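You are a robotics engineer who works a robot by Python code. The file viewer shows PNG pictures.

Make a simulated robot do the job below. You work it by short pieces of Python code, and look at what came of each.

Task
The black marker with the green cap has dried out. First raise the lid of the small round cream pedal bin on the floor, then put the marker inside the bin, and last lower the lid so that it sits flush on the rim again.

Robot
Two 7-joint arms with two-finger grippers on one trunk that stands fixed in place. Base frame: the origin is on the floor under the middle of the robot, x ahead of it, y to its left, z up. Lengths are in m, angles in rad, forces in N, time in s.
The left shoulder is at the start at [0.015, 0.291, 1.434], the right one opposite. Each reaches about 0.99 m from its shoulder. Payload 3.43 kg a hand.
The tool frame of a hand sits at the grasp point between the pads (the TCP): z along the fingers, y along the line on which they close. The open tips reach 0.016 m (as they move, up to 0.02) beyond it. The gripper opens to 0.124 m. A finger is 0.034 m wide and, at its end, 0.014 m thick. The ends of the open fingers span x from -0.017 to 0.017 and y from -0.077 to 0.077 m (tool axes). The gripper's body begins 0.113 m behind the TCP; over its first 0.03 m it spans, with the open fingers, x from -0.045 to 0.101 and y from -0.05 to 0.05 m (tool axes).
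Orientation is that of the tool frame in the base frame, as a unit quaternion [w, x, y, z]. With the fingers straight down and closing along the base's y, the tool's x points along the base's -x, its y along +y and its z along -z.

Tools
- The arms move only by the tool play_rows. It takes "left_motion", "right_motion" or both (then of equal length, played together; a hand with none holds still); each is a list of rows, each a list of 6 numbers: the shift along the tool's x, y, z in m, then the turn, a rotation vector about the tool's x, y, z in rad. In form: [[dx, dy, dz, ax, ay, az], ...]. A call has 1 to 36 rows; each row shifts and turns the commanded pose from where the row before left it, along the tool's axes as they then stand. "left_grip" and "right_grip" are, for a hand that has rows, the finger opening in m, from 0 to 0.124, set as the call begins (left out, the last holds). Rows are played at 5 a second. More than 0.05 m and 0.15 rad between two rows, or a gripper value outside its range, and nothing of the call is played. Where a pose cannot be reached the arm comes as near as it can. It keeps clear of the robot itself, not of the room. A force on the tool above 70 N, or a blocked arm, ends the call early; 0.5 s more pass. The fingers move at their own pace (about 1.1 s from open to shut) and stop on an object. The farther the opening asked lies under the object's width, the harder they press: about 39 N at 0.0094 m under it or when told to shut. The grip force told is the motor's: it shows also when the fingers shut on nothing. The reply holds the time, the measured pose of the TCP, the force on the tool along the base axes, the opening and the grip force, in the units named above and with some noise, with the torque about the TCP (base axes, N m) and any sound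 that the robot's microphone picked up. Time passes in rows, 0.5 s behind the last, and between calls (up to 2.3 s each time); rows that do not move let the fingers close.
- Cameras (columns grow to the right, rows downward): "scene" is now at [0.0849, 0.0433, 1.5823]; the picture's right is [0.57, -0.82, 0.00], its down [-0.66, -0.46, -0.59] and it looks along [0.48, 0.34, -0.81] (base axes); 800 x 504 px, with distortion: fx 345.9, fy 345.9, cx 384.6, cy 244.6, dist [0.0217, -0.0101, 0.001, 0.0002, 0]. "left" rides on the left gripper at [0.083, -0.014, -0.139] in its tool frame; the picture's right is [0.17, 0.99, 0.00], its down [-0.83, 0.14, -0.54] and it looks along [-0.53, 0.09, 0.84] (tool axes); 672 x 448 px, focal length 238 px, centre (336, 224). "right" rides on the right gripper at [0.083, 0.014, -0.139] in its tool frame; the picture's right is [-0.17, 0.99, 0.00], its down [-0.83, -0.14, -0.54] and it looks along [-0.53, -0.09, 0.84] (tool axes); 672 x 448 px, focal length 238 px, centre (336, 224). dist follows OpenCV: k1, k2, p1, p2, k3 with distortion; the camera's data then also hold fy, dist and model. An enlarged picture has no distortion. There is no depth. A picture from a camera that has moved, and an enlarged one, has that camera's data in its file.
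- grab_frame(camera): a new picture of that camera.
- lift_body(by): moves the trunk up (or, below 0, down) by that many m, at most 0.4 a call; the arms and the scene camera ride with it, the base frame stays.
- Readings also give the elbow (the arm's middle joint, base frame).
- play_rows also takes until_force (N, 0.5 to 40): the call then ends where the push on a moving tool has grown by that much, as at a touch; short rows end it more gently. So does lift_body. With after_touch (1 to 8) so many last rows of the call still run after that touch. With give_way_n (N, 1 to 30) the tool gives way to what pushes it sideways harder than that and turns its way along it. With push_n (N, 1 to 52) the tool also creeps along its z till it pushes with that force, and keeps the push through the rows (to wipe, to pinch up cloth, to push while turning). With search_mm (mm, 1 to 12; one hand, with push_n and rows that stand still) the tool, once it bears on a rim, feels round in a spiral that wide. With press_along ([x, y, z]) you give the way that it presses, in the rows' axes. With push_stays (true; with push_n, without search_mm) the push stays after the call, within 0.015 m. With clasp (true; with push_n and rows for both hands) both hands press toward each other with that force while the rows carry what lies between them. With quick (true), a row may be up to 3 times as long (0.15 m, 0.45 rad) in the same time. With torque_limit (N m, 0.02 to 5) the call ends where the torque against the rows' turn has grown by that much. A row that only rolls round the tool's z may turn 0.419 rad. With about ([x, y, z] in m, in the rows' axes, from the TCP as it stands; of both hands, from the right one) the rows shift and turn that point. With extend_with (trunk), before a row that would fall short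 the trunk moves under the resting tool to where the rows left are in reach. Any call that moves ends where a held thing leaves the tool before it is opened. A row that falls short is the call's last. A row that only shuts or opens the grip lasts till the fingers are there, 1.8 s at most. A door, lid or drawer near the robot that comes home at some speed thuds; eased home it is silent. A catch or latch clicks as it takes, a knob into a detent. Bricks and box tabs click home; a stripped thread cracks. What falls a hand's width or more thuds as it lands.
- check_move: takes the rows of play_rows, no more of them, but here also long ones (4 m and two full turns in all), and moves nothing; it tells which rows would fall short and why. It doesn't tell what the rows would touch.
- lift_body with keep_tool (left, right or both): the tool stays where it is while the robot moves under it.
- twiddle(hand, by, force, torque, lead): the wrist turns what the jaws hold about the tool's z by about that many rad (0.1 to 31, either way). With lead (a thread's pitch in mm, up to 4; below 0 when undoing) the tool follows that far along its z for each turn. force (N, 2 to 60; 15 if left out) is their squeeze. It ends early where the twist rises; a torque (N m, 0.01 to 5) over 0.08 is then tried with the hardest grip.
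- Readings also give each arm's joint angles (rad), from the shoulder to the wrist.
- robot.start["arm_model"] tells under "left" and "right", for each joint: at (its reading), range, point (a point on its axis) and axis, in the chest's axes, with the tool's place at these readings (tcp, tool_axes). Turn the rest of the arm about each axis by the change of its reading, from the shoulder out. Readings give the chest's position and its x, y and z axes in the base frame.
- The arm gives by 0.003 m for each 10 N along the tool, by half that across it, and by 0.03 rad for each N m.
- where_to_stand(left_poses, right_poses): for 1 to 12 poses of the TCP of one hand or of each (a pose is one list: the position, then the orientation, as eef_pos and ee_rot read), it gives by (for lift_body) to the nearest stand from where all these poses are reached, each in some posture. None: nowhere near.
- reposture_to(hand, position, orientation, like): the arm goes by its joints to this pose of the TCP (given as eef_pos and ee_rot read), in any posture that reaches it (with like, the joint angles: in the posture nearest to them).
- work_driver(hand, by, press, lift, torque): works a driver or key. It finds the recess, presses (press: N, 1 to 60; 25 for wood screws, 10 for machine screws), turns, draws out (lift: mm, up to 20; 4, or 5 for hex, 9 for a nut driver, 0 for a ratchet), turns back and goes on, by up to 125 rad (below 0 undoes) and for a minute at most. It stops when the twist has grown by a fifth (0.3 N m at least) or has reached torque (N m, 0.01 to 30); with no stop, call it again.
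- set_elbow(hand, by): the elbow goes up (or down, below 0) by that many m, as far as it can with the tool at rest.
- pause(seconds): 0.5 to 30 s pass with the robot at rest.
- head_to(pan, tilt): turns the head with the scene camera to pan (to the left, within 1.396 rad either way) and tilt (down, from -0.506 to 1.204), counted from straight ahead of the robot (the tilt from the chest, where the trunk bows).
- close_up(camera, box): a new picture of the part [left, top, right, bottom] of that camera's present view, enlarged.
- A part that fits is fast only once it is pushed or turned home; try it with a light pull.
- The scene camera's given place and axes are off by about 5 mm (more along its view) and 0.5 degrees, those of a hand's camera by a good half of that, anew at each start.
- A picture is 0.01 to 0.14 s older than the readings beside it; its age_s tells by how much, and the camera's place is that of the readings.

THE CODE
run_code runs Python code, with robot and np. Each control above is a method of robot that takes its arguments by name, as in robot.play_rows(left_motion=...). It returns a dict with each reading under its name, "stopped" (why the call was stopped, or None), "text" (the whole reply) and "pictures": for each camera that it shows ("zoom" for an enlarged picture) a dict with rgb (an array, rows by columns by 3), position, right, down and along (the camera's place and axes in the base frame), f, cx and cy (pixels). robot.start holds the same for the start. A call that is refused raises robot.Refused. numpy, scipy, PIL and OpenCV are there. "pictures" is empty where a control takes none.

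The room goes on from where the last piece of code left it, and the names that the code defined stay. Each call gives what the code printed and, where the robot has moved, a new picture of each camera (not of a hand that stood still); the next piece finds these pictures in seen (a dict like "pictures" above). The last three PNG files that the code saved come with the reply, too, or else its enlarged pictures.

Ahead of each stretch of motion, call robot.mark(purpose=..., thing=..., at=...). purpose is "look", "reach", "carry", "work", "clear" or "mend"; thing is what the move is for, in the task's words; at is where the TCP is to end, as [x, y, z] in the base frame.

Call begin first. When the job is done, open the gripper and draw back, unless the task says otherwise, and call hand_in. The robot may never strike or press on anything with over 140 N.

Request:
begin()

```text
The code runs in /workdir/runs/start0.
clock: 0.0
left_eef_pos: [0.3001, 0.4149, 0.7347]
left_ee_rot: [0.0, -0.001, 1.0, 0.0]
left_ft_force: [-0.3, -0.2, 0.3]
left_wrist_torque: [0.0, -0.02, 0.04]
left_width: 0.124
left_grip_force: 0.0
left_joint angles: [0.0, -0.073, 0.403, 1.642, 0.007, -1.461, -0.415]
left_elbow: [-0.0205, 0.2746, 1.0518]
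right_eef_pos: [0.3549, 0.0023, 0.7561]
right_ee_rot: [0.0, 0.0, 1.0, 0.0]
right_ft_force: [0.5, -0.2, 0.0]
right_wrist_torque: [-0.01, -0.05, -0.01]
right_width: 0.1242
right_grip_force: 0.1
right_joint angles: [0.3, -0.108, -0.7, 1.321, -0.044, -1.492, 0.75]
right_elbow: [0.091, -0.2288, 1.0655]
trunk travel left (down, up): [-0.579, 0.012]
chest position: [-0.005, 0.0007, 1.4377]
chest axes: [[0.9861, 0.0002, -0.1662], [-0.0002, 1.0, 0.0], [0.1662, 0.0, 0.9861]]
head pan, tilt: [0.613, 0.939]
at 0 s; pictures: scene, right, left
```

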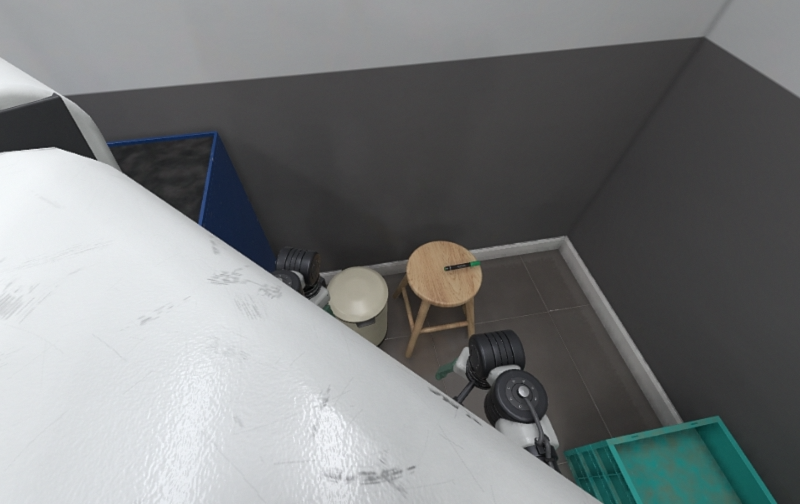

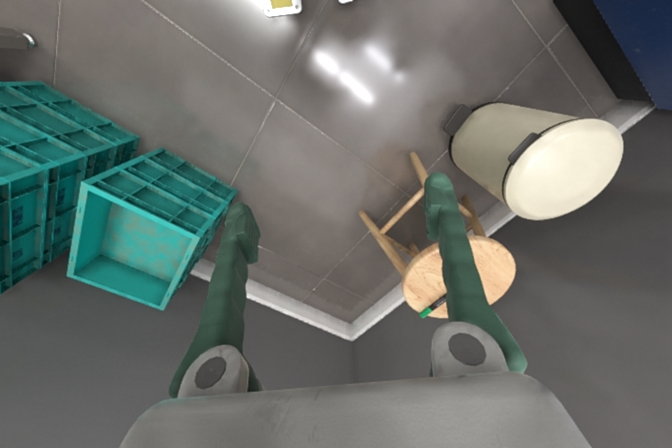

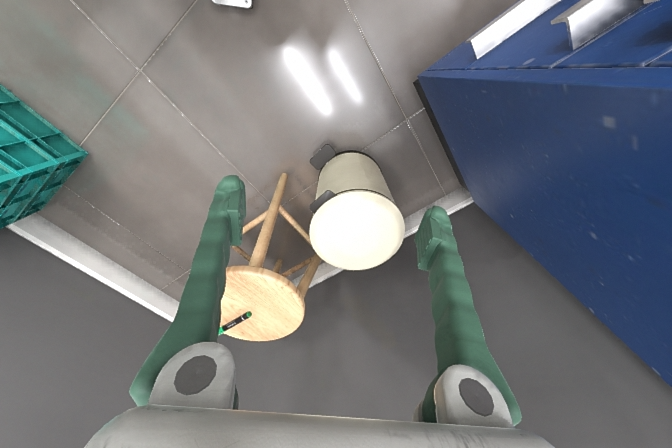

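```python
from PIL import Image
S=robot.start
print(S.keys())
print(S['arm_model'])
for k,v in S['pictures'].items():
    print(k,{a:b for a,b in v.items() if a!='rgb'})
z1=robot.close_up(camera='scene',box=[300,220,500,370])
z2=robot.close_up(camera='left',box=[280,130,430,280])
z3=robot.close_up(camera='right',box=[430,80,640,230])
for i,z in enumerate([z1,z2,z3]):
    print(z['text']); p=z['pictures']['zoom']; print({a:b for a,b in p.items() if a!='rgb'}, p['rgb'].shape)
    Image.fromarray(p['rgb']).save(f'z{i}.png')
```

```text
dict_keys(['stopped', 'text', 'clock', 'left_eef_pos', 'left_ee_rot', 'left_ft_force', 'left_wrist_torque', 'left_width', 'left_grip_force', 'left_joint angles', 'left_elbow', 'right_eef_pos', 'right_ee_rot', 'right_ft_force', 'right_wrist_torque', 'right_width', 'right_grip_force', 'right_joint angles', 'right_elbow', 'trunk travel left (down, up)', 'chest position', 'chest axes', 'head pan, tilt', 'pictures', 'arm_model'])
{'left': {'at': [0.00017, -0.07261, 0.40282, 1.6427, 0.00663, -1.46119, -0.41556], 'range': [[-1.15192, 2.96706], [-0.40143, 2.56563], [-2.56563, 2.56563], [0.03491, 2.51327], [-1.46608, 1.46608], [-2.00713, 2.00713], [-3.00197, 3.00197]], 'point': [[0.02, 0.2161, 0.0], [0.02, 0.291, 0.0], [0.02, 0.2826, -0.1151], [0.0496, 0.2756, -0.3847], [0.304, 0.3829, -0.4047], [0.3775, 0.4151, -0.4012], [0.3866, 0.4151, -0.4555]], 'axis': [[0.0, -1.0, 0.0], [1.0, 0.0, 0.0003], [-0.0003, 0.0725, 0.9974], [0.392, -0.9175, 0.0668], [-0.0664, 0.0442, 0.9968], [0.3981, -0.9149, 0.0671], [-0.1661, 0.0, 0.9861]], 'slides': [False, False, False, False, False, False, False], 'tcp': [0.4182, 0.4151, -0.6428], 'tool_axes': [[-0.9861, -0.0001, -0.1661], [-0.0001, 1.0, 0.0], [0.1661, 0.0, -0.9861]]}, 'right': {'at': [0.29932, -0.10804, -0.69918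, 1.32209, -0.04416, -1.49191, 0.74979], 'range': [[-1.15192, 2.96706], [-0.40143, 2.56563], [-2.56563, 2.56563], [0.03491, 2.51327], [-1.46608, 1.46608], [-2.00713, 2.00713], [-3.00197, 3.00197]], 'point': [[0.02, -0.216, 0.0], [0.02, -0.291, 0.0], [0.0538, -0.2785, -0.1097], [0.1556, -0.2289, -0.3562], [0.3684, -0.0528, -0.3745], [0.4272, 0.0017, -0.371], [0.4364, 0.0018, -0.4252]], 'axis': [[0.0, -1.0, 0.0], [-0.9555, 0.0, -0.2949], [0.2932, 0.1079, -0.95], [0.6393, -0.7609, 0.1109], [0.1091, -0.053, -0.9926], [0.6722, -0.7317, 0.113], [0.1665, 0.0007, -0.986]], 'slides': [False, False, False, False, False, False, False], 'tcp': [0.468, 0.0019, -0.6126], 'tool_axes': [[-0.986, -0.0002, -0.1665], [-0.0003, 1.0, 0.0007], [0.1665, 0.0007, -0.986]]}}
scene {'position': array([0.0849, 0.0433, 1.5823]), 'right': array([ 0.575 , -0.8181,  0.    ]), 'down': array([-0.6602, -0.464 , -0.5906]), 'along': array([ 0.4832,  0.3396, -0.807 ]), 'f': 345.9, 'cx': 384.6, 'cy': 244.6, 'fy': 345.9, 'dist': array([ 0.0217, -0.0101,  0.001 ,  0.0002,  0.    ]), 'model': 'radial', 'age_s': 0.062}
right {'position': array([0.2724, 0.0172, 0.8953]), 'right': array([ 1.651e-01,  9.862e-01, -7.000e-04]), 'down': array([ 0.8307, -0.1386,  0.5392]), 'along': array([ 0.5316, -0.0896, -0.8423]), 'f': 238.1, 'cx': 336.0, 'cy': 224.0, 'age_s': 0.088}
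left {'position': array([0.2177, 0.4015, 0.8735]), 'right': array([-1.667e-01,  9.860e-01,  9.000e-04]), 'down': array([0.8309, 0.14  , 0.5384]), 'along': array([ 0.5308,  0.0905, -0.8427]), 'f': 238.1, 'cx': 336.0, 'cy': 224.0, 'age_s': 0.07}
3.38 times; it has an f, cx and cy of its own
{'position': array([0.0849, 0.0433, 1.5823]), 'right': array([ 0.575 , -0.8181,  0.    ]), 'down': array([-0.6602, -0.464 , -0.5906]), 'along': array([ 0.4832,  0.3396, -0.807 ]), 'f': 1170.1, 'cx': 348.1, 'cy': 83.1, 'age_s': 0.062} (506, 800, 3)
2.99 times; it has an f, cx and cy of its own
{'position': array([0.2177, 0.4015, 0.8735]), 'right': array([-1.667e-01,  9.860e-01,  9.000e-04]), 'down': array([0.8309, 0.14  , 0.5384]), 'along': array([ 0.5308,  0.0905, -0.8427]), 'f': 711.3, 'cx': 279.3, 'cy': 280.7, 'age_s': 0.07} (448, 672, 3)
2.99 times; it has an f, cx and cy of its own
{'position': array([0.2724, 0.0172, 0.8953]), 'right': array([ 1.651e-01,  9.862e-01, -7.000e-04]), 'down': array([ 0.8307, -0.1386,  0.5392]), 'along': array([ 0.5316, -0.0896, -0.8423]), 'f': 711.3, 'cx': -258.3, 'cy': 430.1, 'age_s': 0.088} (448, 672, 3)
at 0 s; pictures: z0.png, z1.png, z2.png
```

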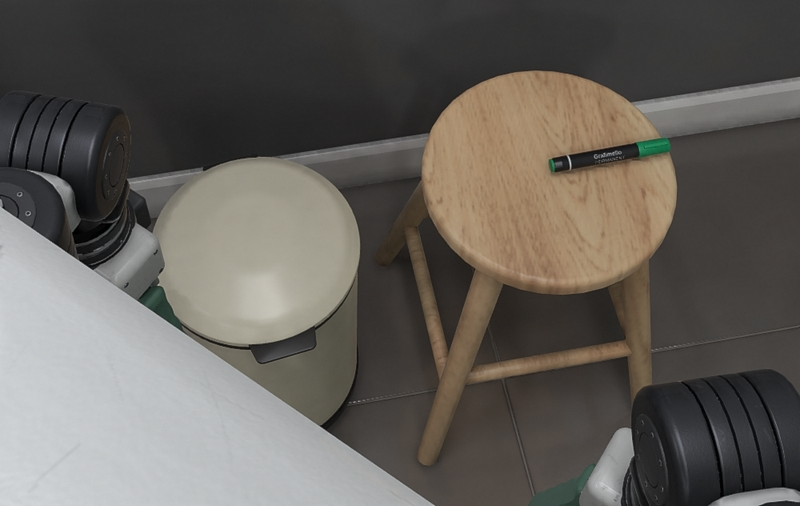

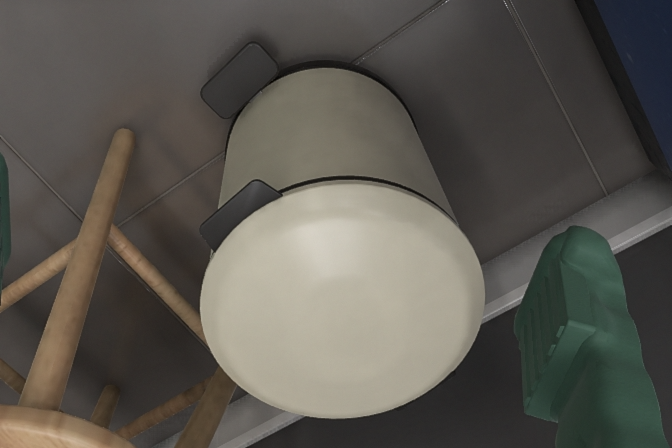

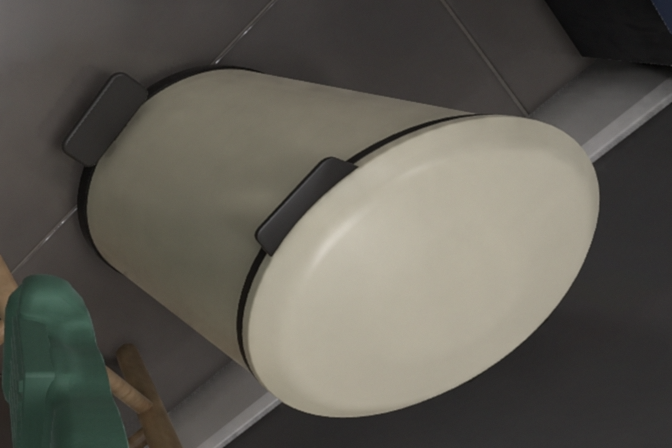

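```python
import cv2
from scipy.spatial.transform import Rotation as Rot
from scipy.optimize import least_squares
def ray(p,u,v):
    if 'dist' in p:
        K=np.array([[p['f'],0,p['cx']],[0,p['fy'],p['cy']],[0,0,1]])
        x,y=cv2.undistortPoints(np.array([[[u,v]]],float),K,np.array(p['dist']))[0,0]
    else:
        x,y=(u-p['cx'])/p['f'],(v-p['cy'])/p['f']
    d=p['along']+x*p['right']+y*p['down']
    return np.array(p['position']),d/np.linalg.norm(d)
def proj(p,X):
    d=np.array(X)-p['position']
    x,y=d@p['right']/(d@p['along']),d@p['down']/(d@p['along'])
    if 'dist' in p:
        k1,k2,p1,p2,k3=p['dist'];r2=x*x+y*y;s=1+k1*r2+k2*r2*r2
        x,y=x*s+2*p1*x*y+p2*(r2+2*x*x),y*s+p1*(r2+2*y*y)+2*p2*x*y
    return np.stack([p['cx']+p['f']*x,p['cy']+p['f']*y],-1)
def tri(*obs):
    A=np.zeros((3,3));b=np.zeros(3);rs=[ray(*o) for o in obs]
    for o,d in rs:
        M=np.eye(3)-np.outer(d,d);A+=M;b+=M@o
    X=np.linalg.solve(A,b)
    return X.round(4),[round(float(np.linalg.norm(np.cross(X-o,d))),4) for o,d in rs]
def onz(p,u,v,z):
    o,d=ray(p,u,v);return o+d*(z-o[2])/d[2]
def zoom(cam,box,name=None):
    p=robot.close_up(camera=cam,box=box)['pictures']['zoom']
    if name: Image.fromarray(p['rgb']).save(name)
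    return p
Z1,Z2,Z3=[z['pictures']['zoom'] for z in (z1,z2,z3)]
A1=zoom('scene',[300,255,430,340],'a1.png')
A2=zoom('left',[300,178,410,275],'a2.png')
A3=zoom('scene',[385,230,515,312],'a3.png')
```

```text
at 0 s; pictures: a1.png, a2.png, a3.png
```

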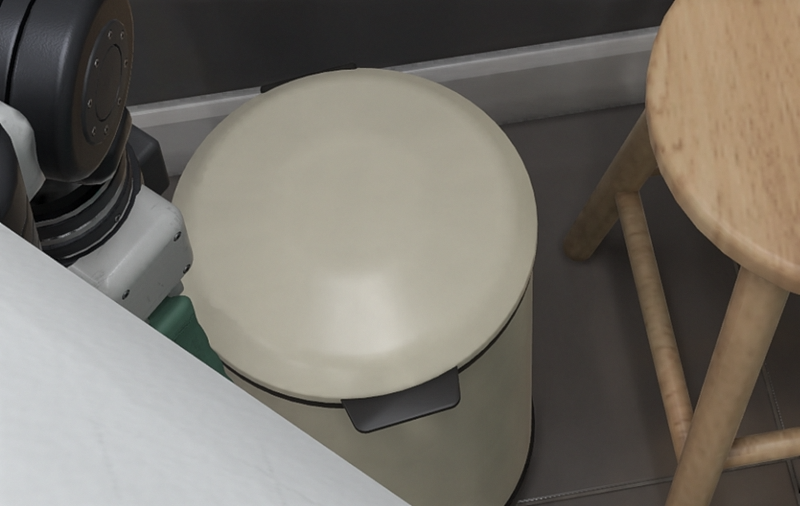

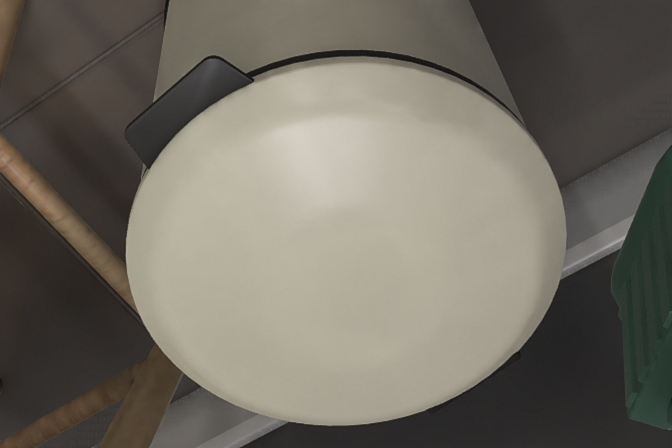

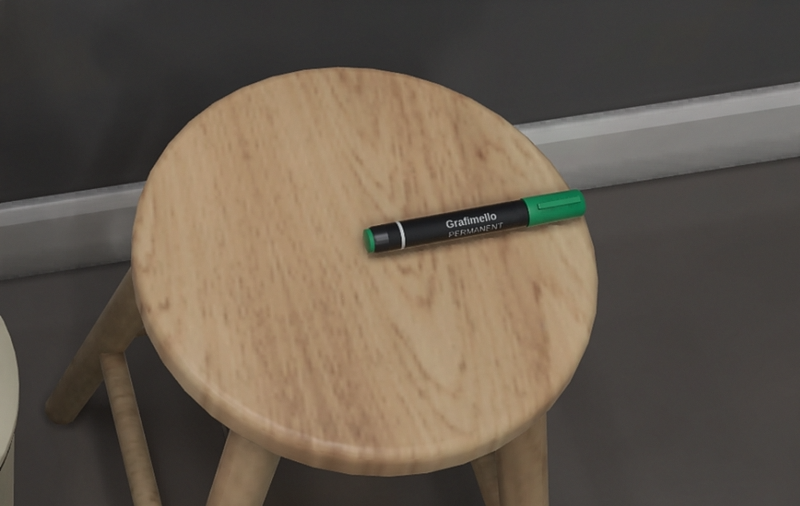

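```python
B1=zoom('left',[200,260,320,345],'b1.png')
B2=zoom('right',[395,230,525,325],'b2.png')
B3=zoom('right',[485,115,595,190],'b3.png')
```

```text
at 0 s; pictures: b1.png, b2.png, b3.png
```

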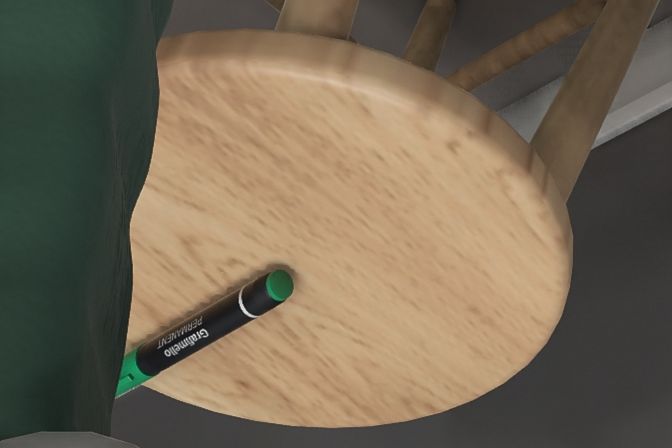

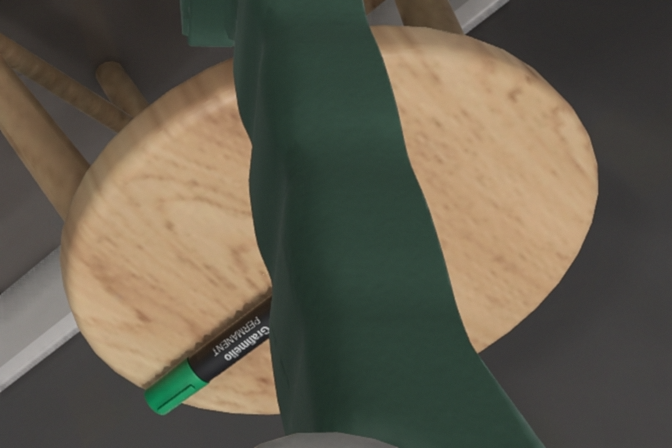

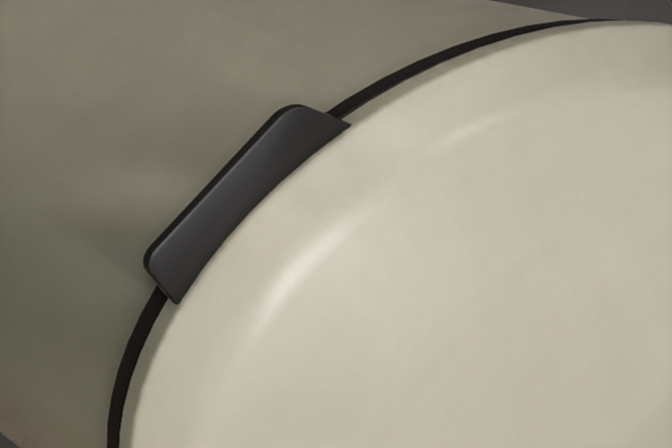

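```python
print('rootL',tri((A1,341,400),(A2,254,80),(B3,350,125)))
print('rootR',tri((A1,457,367),(A2,148,168),(B3,178,303)))
print('rootL hands',tri((A2,254,80),(B3,350,125)))
print('rootR hands',tri((A2,148,168),(B3,178,303)))
print('tipL',tri((A1,359,433),(A2,211,54),(B3,291,103)))
print('tipR',tri((A1,461,402),(A2,123,132),(B3,146,262)))
print('hingeL',tri((A1,261,87),(A2,521,352)))
print('hingeR',tri((A1,355,63),(A2,430,412)))
print('marker end',tri((A3,369,241),(B1,280,286)))
print('marker capstart',tri((A3,526,211),(B1,137,364),(B2,196,373)))
print('marker capend',tri((A3,584,203),(B2,154,402)))
print('pedal',tri((Z2,238,80),(Z3,105,119)))
# lid outline
ptsA=[(300,78),(360,68),(420,78),(480,110),(520,160),(537,220),(529,275),(500,327),(460,363),(340,402),(280,392),(240,372),(172,205),(195,152),(230,114)]
ptsB=[(126,255),(140,190),(280,68),(350,56),(430,67),(500,104),(545,155),(566,230),(550,305),(500,367),(420,413),(335,425),(250,412),(180,368),(140,315)]
ptsC=[(247,340),(255,280),(380,150),(440,122),(490,114),(550,125),(590,160),(599,200),(580,262),(530,325),(460,380),(400,408),(340,417),(285,402)]
def res(x):
    r=[]
    for p,pts in((A1,ptsA),(A2,ptsB),(Z3,ptsC)):
        for u,v in pts:
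            X=onz(p,u,v,x[2]);r.append(np.hypot(*(X[:2]-x[:2]))-x[3])
    return r
f=least_squares(res,[.5,.5,.3,.11]);print(f.x,np.abs(f.fun).max(),f.fun.round(3))
ptsA=[(133,250),(150,175),(200,115),(270,78),(350,67),(430,82),(500,117),(560,173),(597,275),(585,350)]
ptsB=[(572,250),(555,325),(500,385),(420,418),(340,427),(250,420),(170,398)]
ptsC=[(62,250),(75,320),(110,368),(250,414),(490,343),(560,275),(598,180),(570,100)]
def res2(x):
    r=[]
    for p,pts in((A3,ptsA),(B1,ptsB),(B2,ptsC)):
        for u,v in pts:
            X=onz(p,u,v,x[2]);r.append(np.hypot(*(X[:2]-x[:2]))-x[3])
    return r
f2=least_squares(res2,[.75,.3,.45,.14]);print(f2.x,np.abs(f2.fun).max())
sc=S['pictures']['scene'];lf=S['pictures']['left'];rt=S['pictures']['right']
print('wall base',onz(sc,400,274,0),onz(sc,560,250,0),onz(sc,660,420,0))
print('cab base',onz(lf,414,82,0),onz(lf,462,187,0), 'wall',onz(lf,430,212,0),onz(lf,100,272,0))
```

```text
rootL (array([0.4644, 0.446 , 0.3478]), [0.0031, 0.0023, 0.0009])
rootR (array([0.5241, 0.3974, 0.3512]), [0.003, 0.0029, 0.0008])
rootL hands (array([0.4665, 0.4471, 0.3467]), [0.0007, 0.0007])
rootR hands (array([0.5265, 0.3983, 0.3497]), [0.0014, 0.0014])
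tipL (array([0.4528, 0.4219, 0.349 ]), [0.0026, 0.0023, 0.0006])
tipR (array([0.5056, 0.3816, 0.3501]), [0.0021, 0.0021, 0.0003])
hingeL (array([0.6079, 0.6306, 0.3642]), [0.0027, 0.0027])
hingeR (array([0.6596, 0.5876, 0.3683]), [0.0029, 0.0029])
marker end (array([0.7936, 0.2623, 0.465 ]), [0.003, 0.003])
marker capstart (array([0.8678, 0.1879, 0.4658]), [0.003, 0.004, 0.0045])
marker capend (array([0.8998, 0.1638, 0.4561]), [0.001, 0.001])
pedal (array([0.4748, 0.3961, 0.0351]), [0.0009, 0.0009])
[0.56711991 0.51571257 0.34951226 0.12600641] 0.009674137450743664 [-0.004 -0.004 -0.005 -0.005 -0.005 -0.003 -0.002 -0.001 -0.     0.003
  0.004  0.003 -0.001 -0.002 -0.002 -0.001 -0.004 -0.002 -0.001 -0.
 -0.     0.001  0.003  0.006  0.007  0.01   0.008  0.007  0.003  0.001
 -0.     0.003  0.001  0.001 -0.    -0.002 -0.002 -0.002 -0.003 -0.005
 -0.003  0.     0.001 -0.001]
[0.7929429  0.25892316 0.45132028 0.14483969] 0.010077056700373177
wall base [0.92056646 0.53021376 0.        ] [ 1.56472614e+00 -1.12183077e-01 -2.22044605e-16] [ 0.95362311 -0.72544411  0.        ]
cab base [0.20317395 0.64925768 0.        ] [5.13428128e-01 9.58611630e-01 1.11022302e-16] wall [0.64276811 0.87639498 0.        ] [ 1.24388281 -0.61879382  0.        ]
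at 0 s; pictures: none, as the robot has not moved
```

```python
def quat(R):
    q=Rot.from_matrix(R).as_quat();return [q[3],q[0],q[1],q[2]]
def mat(q): return Rot.from_quat([q[1],q[2],q[3],q[0]]).as_matrix()
def pose(p,R): return [float(a) for a in list(p)+quat(R)]
def unit(v): v=np.array(v,float);return v/np.linalg.norm(v)
def frame(z,y):
    z=unit(z);y=np.array(y,float);y=unit(y-z*(y@z));return np.stack([np.cross(y,z),y,z],1)
UP=np.array([0,0,1.])
bk=unit([0.615,0.789,0]); ax=np.cross(bk,UP)  # hinge axis
C=np.array([0.567,0.516,0.348]); H=C+bk*0.128
print(ax)
def lidR(a): return Rot.from_rotvec(-ax*a).as_matrix()
print(lidR(0.5)@(-bk))
T0=C-bk*0.148
md=unit([0.8998-0.7936,0.1638-0.2623,0]);M=np.array([0.842,0.216,0.462])
def wts(l=None,r=None):
    kw={}
    if l: kw['left_poses']=l
    if r: kw['right_poses']=r
    try: return robot.where_to_stand(**kw)['text']
    except robot.Refused as e: return 'refused '+str(e)
for s in(1,-1):
    R0=frame(bk,s*UP)
    ps=[pose(H+lidR(a)@(T0-H),lidR(a)@R0) for a in np.radians([0,25,50,75,100])]
    print('lid',s,'L',wts(l=ps));print('lid',s,'R',wts(r=ps))
    for p in ps: print('   ',wts(l=[p]))
for s in(1,-1):
    Rm=frame(-UP,s*np.cross(UP,md))
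    print('marker',s,'L',wts(l=[pose(M,Rm)]));print('marker R',wts(r=[pose(M,Rm)]))
Rd=frame(-UP,[0,1,0])
print('bin L',wts(l=[pose(C-UP*0.1,Rd)]));print('bin R',wts(r=[pose(C+UP*0.03,Rd)]))
print('pedal R',wts(r=[pose([0.47,0.39,0.04],Rd)]))
```

```text
[ 0.78870587 -0.61477073  0.        ]
[-0.53951208 -0.69215452  0.47942554]
lid 1 L by: None
lid 1 R by: None
    by: None
    by: -0.4
    by: -0.2
    by: -0.3
    by: -0.5
lid -1 L by: None
lid -1 R by: None
    by: None
    by: -0.4
    by: -0.2
    by: -0.3
    by: -0.5
marker 1 L by: None
marker R by: None
marker -1 L by: None
marker R by: None
bin L by: -0.5
bin R by: None
pedal R by: None
at 0 s; pictures: scene
```

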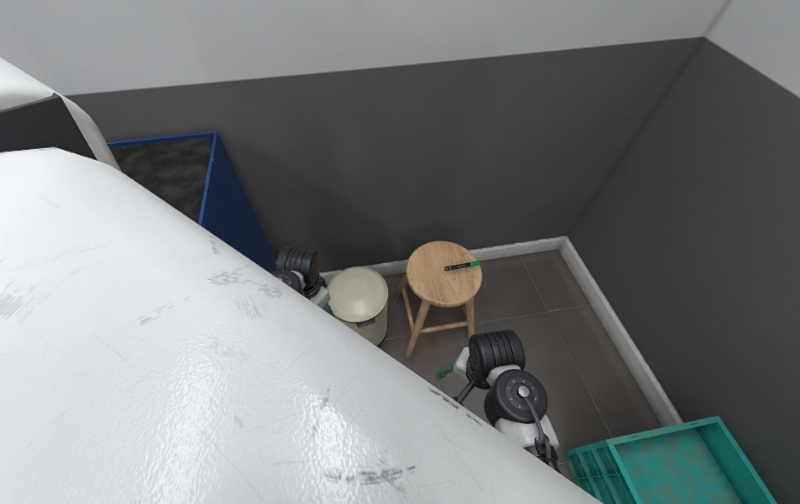

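```python
import time
t=time.time()
for s in (1,):
  for pit in (10,20,30,45):
    R0=lidR(np.radians(pit))@frame(bk,s*UP)
    print('tab pitch',pit,wts(l=[pose(T0,R0)]),wts(r=[pose(T0,R0)]))
for tilt in (10,20,30,40,50):
    a=np.radians(tilt)
    Rm=frame(-UP*np.cos(a)+md*np.sin(a),np.cross(UP,md))
    print('marker',tilt,wts(l=[pose(M,Rm)]),wts(l=[pose(M-md*0.02,Rm)]),wts(r=[pose(M,Rm)]))
print(time.time()-t)
AM=S['arm_model']
def fk(q,hand='left',chest=None):
    m=AM[hand];cp,cR=chest
    R=np.eye(3);t=np.zeros(3);pts=[]
    for i in range(7):
        p=np.array(m['point'][i]);a=unit(m['axis'][i])
        pts.append(R@p+t)
        Ri=Rot.from_rotvec(a*(q[i]-m['at'][i])).as_matrix()
        t=R@(p-Ri@p)+t;R=R@Ri
    P=R@np.array(m['tcp'])+t;T=R@np.array(m['tool_axes']).T
    return cp+cR@P,cR@T,np.array([cp+cR@p for p in pts])
def chest_of(r): return np.array(r['chest position']),np.array(r['chest axes']).T
print(fk(S['left_joint angles'],'left',chest_of(S)))
print(fk(S['right_joint angles'],'right',chest_of(S)))
# cabinet
print('cab top corner at wall', [onz(sc,217,132,z).round(3) for z in (0.7,0.8,0.85,0.9,1.0)])
print('cab top edge', [onz(sc,201,222,z).round(3) for z in (0.7,0.8,0.85,0.9,1.0)])
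print('crate',tri((sc,718,417),(rt,165,308)),tri((sc,607,440),(rt,238,191)))
print('crate base',onz(lf,88,153,0),onz(rt,238,191,0),onz(rt,165,148,0),onz(rt,138,137,0),onz(rt,40,82,0))
```

```text
tab pitch 10 by: -0.4 by: None
tab pitch 20 by: -0.5 by: None
tab pitch 30 by: -0.4 by: None
tab pitch 45 by: -0.4 by: None
marker 10 by: -0.5 by: -0.5 by: None
marker 20 by: -0.5 by: -0.5 by: None
marker 30 by: -0.5 by: -0.5 by: None
marker 40 by: -0.5 by: -0.5 by: None
marker 50 by: -0.5 by: -0.5 by: None
2.6842448711395264
(array([0.30013624, 0.41567117, 0.73398912]), array([[-9.99997687e-01, -1.46773010e-03, -7.66339646e-04],
       [-1.46595598e-03,  9.99998842e-01, -4.86425747e-04],
       [ 7.67102165e-04, -5.01940471e-04, -9.99998606e-01]]), array([[ 0.01467878,  0.216804  ,  1.434376  ],
       [ 0.0146638 ,  0.291704  ,  1.434376  ],
       [-0.00448288,  0.28325911,  1.32088238],
       [-0.02014829,  0.27616517,  1.05011567],
       [ 0.22729292,  0.38353639,  0.98784017],
       [ 0.30031949,  0.41579032,  0.97899512],
       [ 0.30023158,  0.4157635 ,  0.92393753]]))
(array([0.35470956, 0.00262307, 0.75566831]), array([[-9.99966626e-01, -8.08985174e-04,  1.94414488e-04],
       [-8.26945219e-04,  9.99999973e-01, -1.92180604e-04],
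       [-1.94087326e-04, -1.85434705e-04, -9.99967150e-01]]), array([[ 0.0147652 , -0.215296  ,  1.434376  ],
       [ 0.0147802 , -0.290296  ,  1.434376  ],
       [ 0.02995318, -0.27779382,  1.32059307],
       [ 0.0895199 , -0.22816402,  1.06063866],
       [ 0.29614127, -0.05190204,  1.0070625 ],
       [ 0.35465955,  0.00264167,  1.00069112],
       [ 0.35471709,  0.00269266,  0.94571538]]))
cab top corner at wall [array([0.687, 1.311, 0.7  ]), array([0.619, 1.167, 0.8  ]), array([0.585, 1.095, 0.85 ]), array([0.55 , 1.024, 0.9  ]), array([0.482, 0.88 , 1.   ])]
cab top edge [array([0.34 , 0.964, 0.7  ]), array([0.312, 0.86 , 0.8  ]), array([0.297, 0.808, 0.85 ]), array([0.283, 0.755, 0.9  ]), array([0.254, 0.651, 1.   ])]
crate (array([ 0.8902, -0.72  ,  0.3276]), [0.0025, 0.0025]) (array([ 0.8252, -0.6712, -0.3553]), [0.0758, 0.0758])
crate base [ 0.61493165 -0.44943509  0.        ] [ 0.61276142 -0.44796106  0.        ] [ 0.40297523 -0.64827451  0.        ] [ 0.35063906 -0.72323729  0.        ] [ 1.42248582e-01 -9.31954699e-01  1.11022302e-16]
at 0 s; pictures: scene
```

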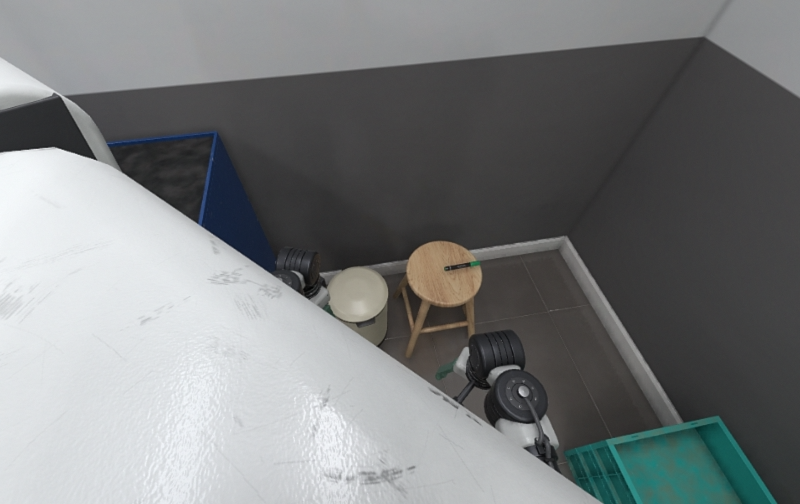

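```python
robot.mark(purpose='reach',thing='lid of the cream pedal bin',at=[0.30,0.415,0.405])
r=robot.lift_body(by=-0.33)
print(r['text'])
```

```text
clock: 1.0
left_eef_pos: [0.2738, 0.4165, 0.6916]
left_ee_rot: [-0.025, 0.0, 1.0, 0.0]
left_ft_force: [0.8, 0.3, 1.2]
left_wrist_torque: [0.03, 0.02, -0.02]
left_width: 0.124
left_grip_force: 0.1
left_joint angles: [0.021, -0.084, 0.426, 1.665, -0.049, -1.454, -0.386]
left_elbow: [-0.0291, 0.2748, 1.0233]
left hand out of reach, approached as far as the arm can: row 1 (row 1: the arm would meet the robot's body; short by 0.302 m and 0.0 rad)
right_eef_pos: [0.3557, 0.0026, 0.7278]
right_ee_rot: [0.001, 0.0, 1.0, 0.0]
right_ft_force: [-0.4, 0.7, 0.0]
right_wrist_torque: [0.01, 0.0, 0.0]
right_width: 0.1242
right_grip_force: 0.1
right_joint angles: [0.363, -0.08, -0.738, 1.381, -0.044, -1.503, 0.785]
right_elbow: [0.0971, -0.2386, 1.0311]
trunk travel left (down, up): [-0.55, 0.041]
chest position: [0.0182, 0.0002, 1.4109]
chest axes: [[0.9647, 0.0, -0.2635], [0.0, 1.0, -0.0001], [0.2635, 0.0001, 0.9647]]
head pan, tilt: [0.613, 0.939]
the left hand was carried 0.026 m aside
at 1 s; pictures: scene, right, left
```

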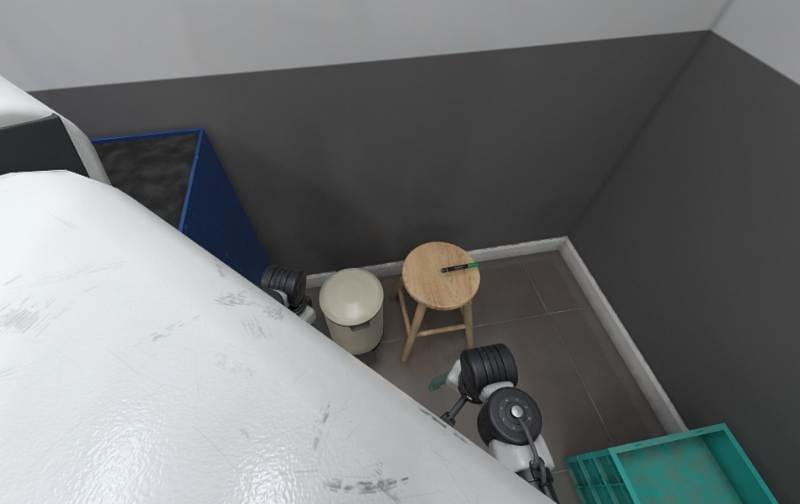

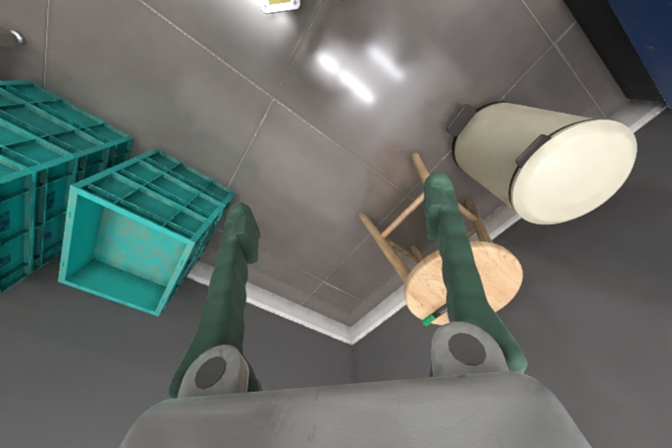

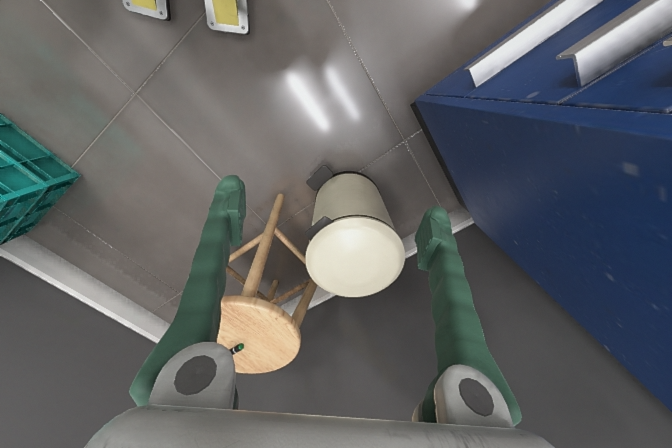

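```python
last=r
P1=dict(seen)
Rf=frame([1,0,0],[0,1,0])
for z in (1.41,1.21,1.01,0.91,0.7,0.5):
    lo,hi=0.7,1.6;b=None
    for i in range(7):
        m=(lo+hi)/2;t=wts(l=[pose([m,0.291,z],Rf)])
        if 'None' in t: hi=m
        else: lo=m;b=t
    print(z,round(lo,3),b)
for x in (0.3,0.5):
    lo,hi=0.6,-0.4
    for i in range(7):
        m=(lo+hi)/2;t=wts(l=[pose([x,0.45,m],Rd)])
        if 'None' in t: hi=m
        else: lo=m;b=t
    print('x',x,round(lo,3),b)
```

```text
1.41 1.016 by: -0.1
1.21 1.052 by: -0.3
1.01 1.108 by: -0.5
0.91 1.122 by: -0.5
0.7 1.094 by: -0.5
0.5 1.002 by: -0.5
x 0.3 -0.033 by: -0.5
x 0.5 0.045 by: -0.5
at 1 s; pictures: scene
```

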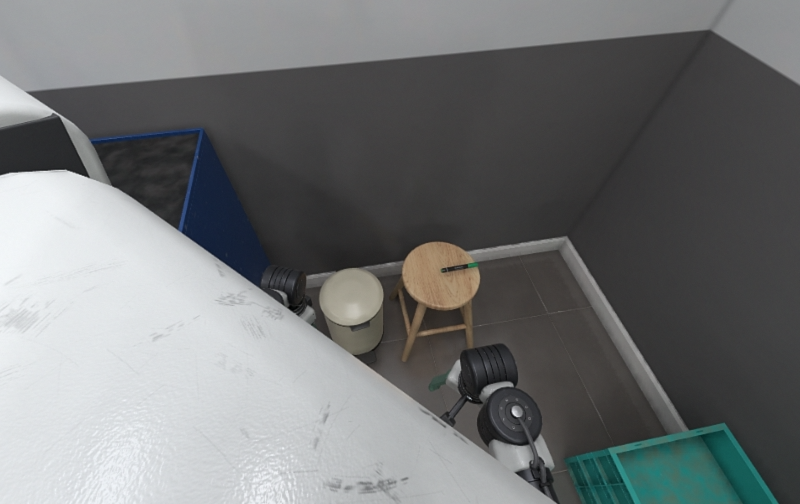

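```python
def ik(p,R,chest,q0,hand='left',j2=None):
    rg=np.array(AM[hand]['range'])
    def f(q):
        P,T,_=fk(q,hand,chest)
        e=list(P-p)+list(0.3*Rot.from_matrix(R.T@T).as_rotvec())
        if j2 is not None: e.append(0.02*(q[1]-j2))
        e+=list(0.0005*(q-q0))
        return e
    s=least_squares(f,np.clip(q0,rg[:,0]+1e-3,rg[:,1]-1e-3),bounds=(rg[:,0],rg[:,1]))
    return s.x,np.linalg.norm(s.fun[:6])
def chest_guess(x,z,bow): return np.array([x,0,z]),Rot.from_rotvec([0,bow,0]).as_matrix()
chL=chest_guess(0.13,0.90,0.75);ch0=chest_of(last)
q0=np.array(last['left_joint angles'])
np.set_printoptions(precision=3,suppress=True,linewidth=160)
for pit in (25,35,45):
    R0=lidR(np.radians(pit))@frame(bk,UP)
    for j2 in (0,0.15,0.3):
        q,e=ik(T0,R0,chL,q0,j2=j2);print('low ',pit,j2,q,round(e,4),fk(q,'left',chL)[2][[3,5]].ravel())
        q,e=ik(T0-bk*0.05+UP*0.52,R0,ch0,q0,j2=j2);print('high',pit,j2,q,round(e,4),fk(q,'left',ch0)[2][[3,5]].ravel())
```

```text
low  25 0 [ 0.409 -0.001 -0.433  1.814  1.312 -0.282 -1.539] 0.0 [0.043 0.277 0.514 0.339 0.224 0.452]
high 25 0 [ 0.177 -0.004 -0.575  1.6    1.466 -0.381 -1.529] 0.0 [0.03  0.272 1.02  0.309 0.185 0.972]
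low  25 0.15 [ 0.468  0.108 -0.578  1.791  1.466 -0.365 -1.497] 0.0001 [0.064 0.315 0.51  0.339 0.224 0.452]
high 25 0.15 [ 0.177 -0.002 -0.576  1.601  1.466 -0.382 -1.528] 0.0003 [0.03  0.273 1.02  0.309 0.185 0.972]
low  25 0.3 [ 0.468  0.11  -0.579  1.791  1.466 -0.366 -1.496] 0.0004 [0.064 0.316 0.51  0.339 0.225 0.452]
high 25 0.3 [ 0.177 -0.001 -0.577  1.601  1.466 -0.383 -1.527] 0.0006 [0.03  0.273 1.02  0.308 0.185 0.971]
low  35 0 [ 0.426 -0.001 -0.393  1.932  1.336 -0.508 -1.678] 0.0 [0.05  0.278 0.512 0.353 0.241 0.489]
high 35 0 [ 1.357  0.419 -2.506  1.755  1.273 -2.007  0.135] 0.0008 [0.344 0.43  1.217 0.322 0.202 1.008]
low  35 0.15 [ 0.472  0.1   -0.512  1.916  1.466 -0.567 -1.644] 0.0001 [0.066 0.314 0.509 0.353 0.241 0.489]
high 35 0.15 [ 1.356  0.42  -2.503  1.755  1.269 -2.007  0.136] 0.0005 [0.344 0.431 1.216 0.322 0.202 1.008]
low  35 0.3 [ 0.472  0.102 -0.514  1.916  1.466 -0.568 -1.642] 0.0005 [0.066 0.315 0.509 0.352 0.241 0.488]
high 35 0.3 [ 1.356  0.421 -2.5    1.756  1.265 -2.007  0.138] 0.0002 [0.344 0.431 1.216 0.322 0.202 1.008]
low  45 0 [ 0.48  -0.001 -0.344  2.01   1.425 -0.74  -1.849] 0.0 [0.071 0.28  0.507 0.369 0.263 0.521]
high 45 0 [ 0.415  0.381 -0.471  1.806 -1.466 -1.936  1.252] 0.0009 [0.119 0.421 1.051 0.339 0.223 1.042]
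low  45 0.15 [ 0.491  0.036 -0.382  2.005  1.466 -0.758 -1.835] 0.0004 [0.075 0.293 0.507 0.369 0.263 0.521]
high 45 0.15 [ 0.416  0.383 -0.474  1.806 -1.466 -1.935  1.254] 0.0006 [0.12  0.421 1.051 0.339 0.223 1.042]
low  45 0.3 [ 0.491  0.04  -0.385  2.005  1.466 -0.76  -1.831] 0.0009 [0.075 0.294 0.507 0.369 0.263 0.521]
high 45 0.3 [ 0.417  0.385 -0.477  1.806 -1.466 -1.933  1.257] 0.0002 [0.12  0.422 1.052 0.339 0.223 1.041]
at 1 s; pictures: none, as the robot has not moved
```

```python
def handR(pit,psi):
    p=np.radians(psi)
    return lidR(np.radians(pit))@frame(bk*np.cos(p)+ax*np.sin(p),UP)
a=np.radians(15);Rm=frame(-UP*np.cos(a)+md*np.sin(a),np.cross(UP,md))
for z in (0.73,0.6,0.5,0.4,0.33,0.23):
    print(z,wts(l=[pose(M,Rm),pose([0.5,0.45,0.08],Rd)],r=[pose([0.3557,0.0026,z],Rd)]))
qs=np.array([0.1,0.3,-0.3,1.5,0.7,0.1,-1.3])
for psi in (20,30,40):
  for pit in (10,20):
    R0=handR(pit,psi);Tg=T0-ax*0.015;pre=Tg-R0[:,2]*0.06
    print(psi,pit,wts(l=[pose(Tg,R0),pose(pre,R0),pose([0.5,0.45,0.08],Rd)]),pre)
    q,e=ik(Tg,R0,chL,qs,j2=0.3);print('  low ',q,round(e,4),fk(q,'left',chL)[2][[3,5]].ravel())
    q,e=ik(pre+UP*0.35,R0,ch0,qs,j2=0.3);print('  high',q,round(e,4),fk(q,'left',ch0)[2][[3,5]].ravel())
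W1=zoom('scene',[290,225,590,375],'w1.png')
W2=zoom('left',[380,80,560,260],'w2.png')
```

```text
0.73 by: None
0.6 by: None
0.5 by: None
0.4 by: None
0.33 by: -0.5
0.23 by: -0.5
20 10 by: -0.5 [0.414 0.377 0.358]
  low  [ 0.29   0.299 -0.587  1.706  1.182  0.012 -1.141] 0.0 [0.003 0.387 0.54  0.259 0.281 0.388]
  high [ 0.678  0.177 -2.566  0.596  1.216 -1.543  0.327] 0.0001 [0.165 0.342 1.045 0.208 0.25  0.748]
20 20 by: -0.5 [0.415 0.379 0.367]
  low  [ 0.225  0.299 -0.493  1.872  1.045 -0.175 -1.184] 0.0 [-0.018  0.39   0.55   0.265  0.289  0.427]
  high [ 0.265  0.294 -1.14   0.99   1.302 -0.382 -0.532] 0.0 [0.05  0.375 1.029 0.216 0.26  0.796]
30 10 by: -0.5 [0.409 0.387 0.357]
  low  [ 0.165  0.3   -0.392  1.751  0.862  0.145 -1.117] 0.0 [-0.036  0.393  0.56   0.239  0.319  0.385]
  high [ 0.521  0.225 -2.304  0.432  1.386 -1.094  0.17 ] 0.0002 [0.112 0.354 1.032 0.184 0.297 0.744]
30 20 by: -0.5 [0.411 0.388 0.366]
  low  [ 0.107  0.3   -0.307  1.892  0.721 -0.053 -1.097] 0.0 [-0.053  0.395  0.571  0.245  0.327  0.421]
  high [ 0.074  0.298 -0.741  1.108  1.     0.032 -0.643] 0.0 [-0.011  0.383  1.034  0.191  0.306  0.788]
40 10 by: -0.5 [0.406 0.397 0.356]
  low  [ 0.086  0.3   -0.211  1.757  0.553  0.268 -1.1  ] 0.0 [-0.058  0.398  0.576  0.226  0.36   0.381]
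  high [ 0.215  0.237 -0.944  0.601  1.198  0.287 -0.327] 0.0002 [0.037 0.356 1.025 0.168 0.348 0.739]
40 20 by: -0.5 [0.407 0.398 0.364]
  low  [ 0.04   0.3   -0.134  1.874  0.42   0.083 -1.027] 0.0 [-0.072  0.401  0.586  0.232  0.366  0.412]
  high [-0.024  0.299 -0.478  1.135  0.689  0.313 -0.723] 0.0 [-0.042  0.39   1.041  0.175  0.356  0.778]
at 1 s; pictures: scene, w1.png, w2.png
```

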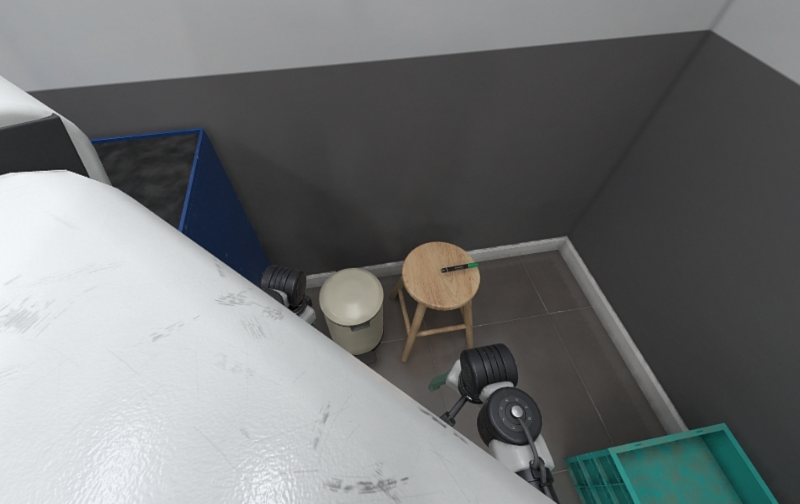

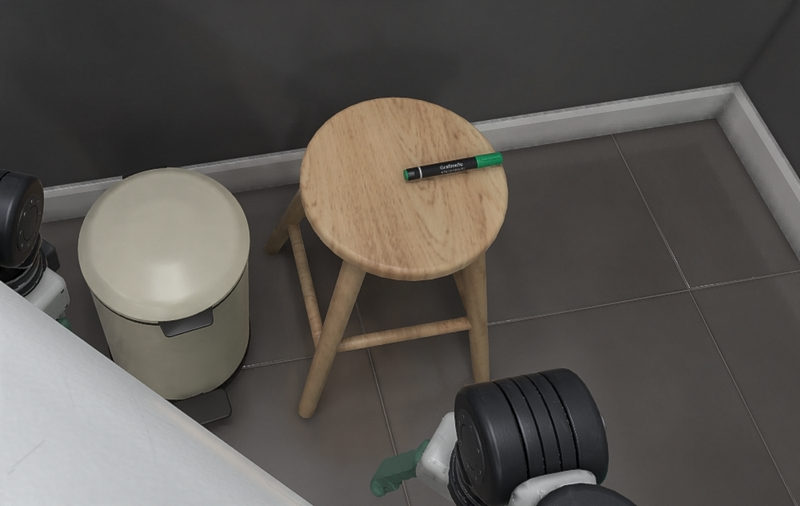

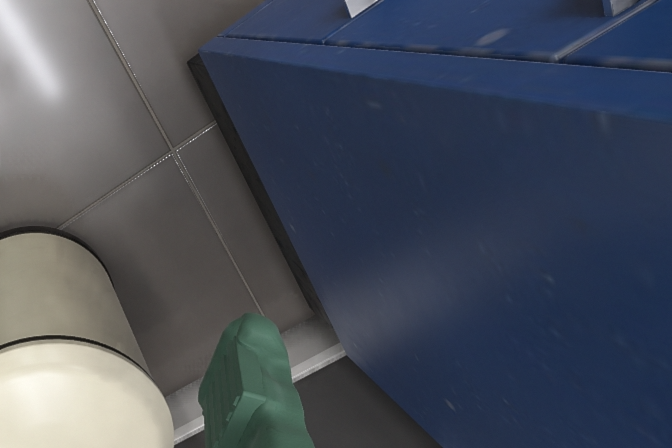

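```python
n=unit([1,1,0])
for uv in((260,188),(612,134),(714,118),(60,220)):
    X=onz(W1,*uv,0);print('skirt base',X,X@n)
for uv in((305,148),(738,83)):
    X=onz(W1,*uv,0.08);print('skirt top back',X,X@n)
print('cab',onz(W2,188,63,0),onz(W2,314,314,0))
R0=handR(20,30);pre=T0-ax*0.015-R0[:,2]*0.07
tgt=pre+UP*0.42
q,e=ik(tgt,R0,ch0,qs,j2=0.33);print(q,e,tgt)
robot.mark(purpose='reach',thing='lid of the cream pedal bin',at=[float(v) for v in tgt])
r=robot.reposture_to(hand='left',position=[float(v) for v in tgt],orientation=[float(v) for v in quat(R0)],like=[float(v) for v in q])
print(r['text']);last=r
if np.linalg.norm(np.array(r['left_eef_pos'])-tgt)<0.01 and r['left_elbow'][1]>0.34:
    robot.mark(purpose='reach',thing='lid of the cream pedal bin',at=[float(v) for v in tgt-UP*0.28])
    r=robot.lift_body(by=-0.28);print(r['text']);last=r
```

```text
skirt base [0.891 0.57  0.   ] 1.032903613587797
skirt base [ 1.406  0.059 -0.   ] 1.0352335940195652
skirt base [ 1.564 -0.097  0.   ] 1.0367738971133083
skirt base [0.614 0.841 0.   ] 1.0287927422115744
skirt top back [0.973 0.523 0.08 ] 1.057914817317999
skirt top back [ 1.602 -0.101  0.08 ] 1.061243040203305
cab [0.205 0.648 0.   ] [0.51  0.955 0.   ]
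[-0.109  0.329 -0.559  1.522  0.898 -0.028 -0.913] 9.467626530022244e-07 [0.402 0.385 0.789]
clock: 4.3
left_eef_pos: [0.4015, 0.384, 0.7897]
left_ee_rot: [0.38, 0.398, 0.701, 0.453]
left_ft_force: [0.0, -0.3, -0.5]
left_wrist_torque: [-0.04, 0.01, 0.03]
left_width: 0.124
left_grip_force: 0.1
left_joint angles: [-0.112, 0.326, -0.55, 1.527, 0.888, -0.03, -0.918]
left_elbow: [-0.0742, 0.3978, 1.0528]
right_eef_pos: [0.3553, 0.0009, 0.7272]
right_ee_rot: [0.0, 0.0, 1.0, 0.0]
right_ft_force: [-0.5, 0.3, -0.4]
right_wrist_torque: [0.03, -0.02, -0.01]
right_width: 0.1242
right_grip_force: 0.0
right_joint angles: [0.361, -0.08, -0.738, 1.381, -0.044, -1.503, 0.784]
right_elbow: [0.0971, -0.2386, 1.0311]
trunk travel left (down, up): [-0.55, 0.041]
chest position: [0.0179, -0.0003, 1.4107]
chest axes: [[0.9646, 0.0, -0.2637], [0.0, 1.0, 0.0001], [0.2637, -0.0001, 0.9646]]
head pan, tilt: [0.613, 0.939]
clock: 8.2
left_eef_pos: [0.4025, 0.3848, 0.5095]
left_ee_rot: [0.382, 0.397, 0.699, 0.456]
left_ft_force: [-0.4, 0.8, -0.4]
left_wrist_torque: [0.01, -0.01, -0.01]
left_width: 0.124
left_grip_force: 0.0
left_joint angles: [0.051, 0.22, -0.356, 1.628, 0.75, 0.138, -1.016]
left_elbow: [-0.077, 0.3644, 0.7895]
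right_eef_pos: [0.3546, 0.0007, 0.449]
right_ee_rot: [-0.001, 0.0, 1.0, 0.0]
right_ft_force: [-0.2, 0.1, -0.1]
right_wrist_torque: [-0.04, -0.01, 0.01]
right_width: 0.1242
right_grip_force: 0.1
right_joint angles: [0.639, 0.0, -0.897, 1.548, 0.164, -1.545, 0.733]
right_elbow: [0.1254, -0.265, 0.7363]
trunk travel left (down, up): [-0.27, 0.321]
chest position: [0.091, -0.0002, 1.1314]
chest axes: [[0.7985, 0.0, -0.602], [0.0, 1.0, 0.0], [0.602, 0.0, 0.7985]]
head pan, tilt: [0.613, 0.939]
at 8 s; pictures: scene, right, left
```

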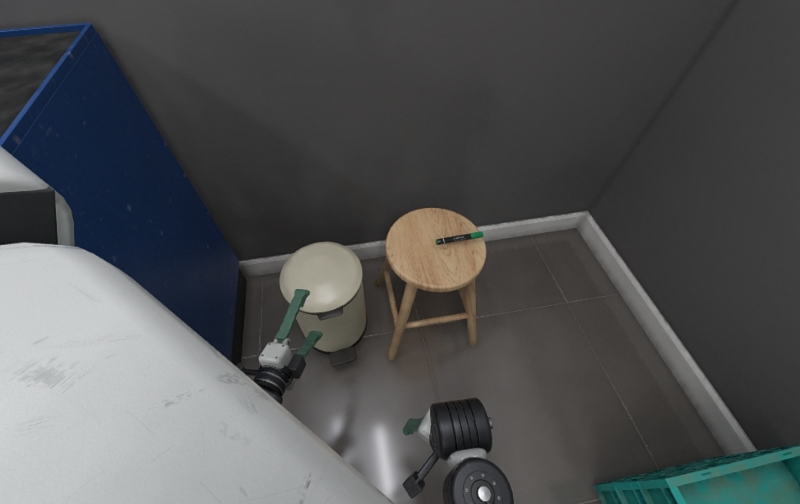

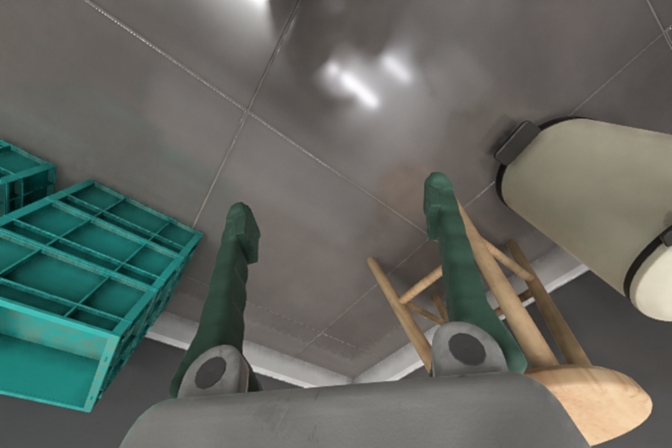

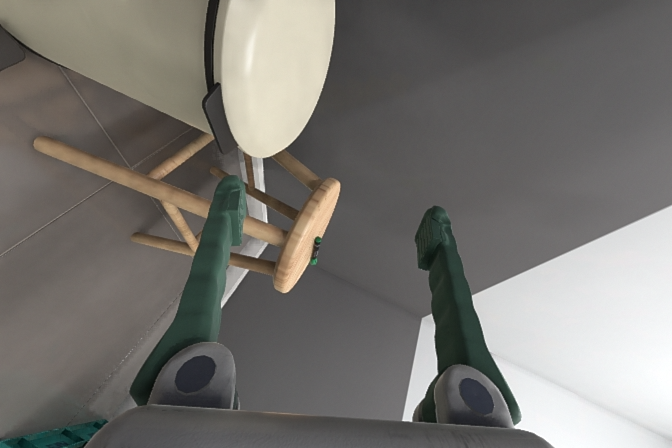

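```python
P2=dict(seen);print(P2['left']['position'],P2['scene']['position'])
C1=zoom('scene',[250,232,410,333],'c1.png')
C2=zoom('left',[170,60,320,170],'c2.png')
C3=zoom('scene',[200,270,400,410],'c3.png')
C4=zoom('left',[260,210,372,285])
C5=zoom('scene',[385,200,518,284])
print(proj(C3,P2['left']['position']),proj(C3,last['left_eef_pos']))
```

```text
[0.241 0.41  0.523] [0.227 0.043 1.252]
[195.529 347.289] [424.754 166.999]
at 8 s; pictures: c1.png, c2.png, c3.png
```

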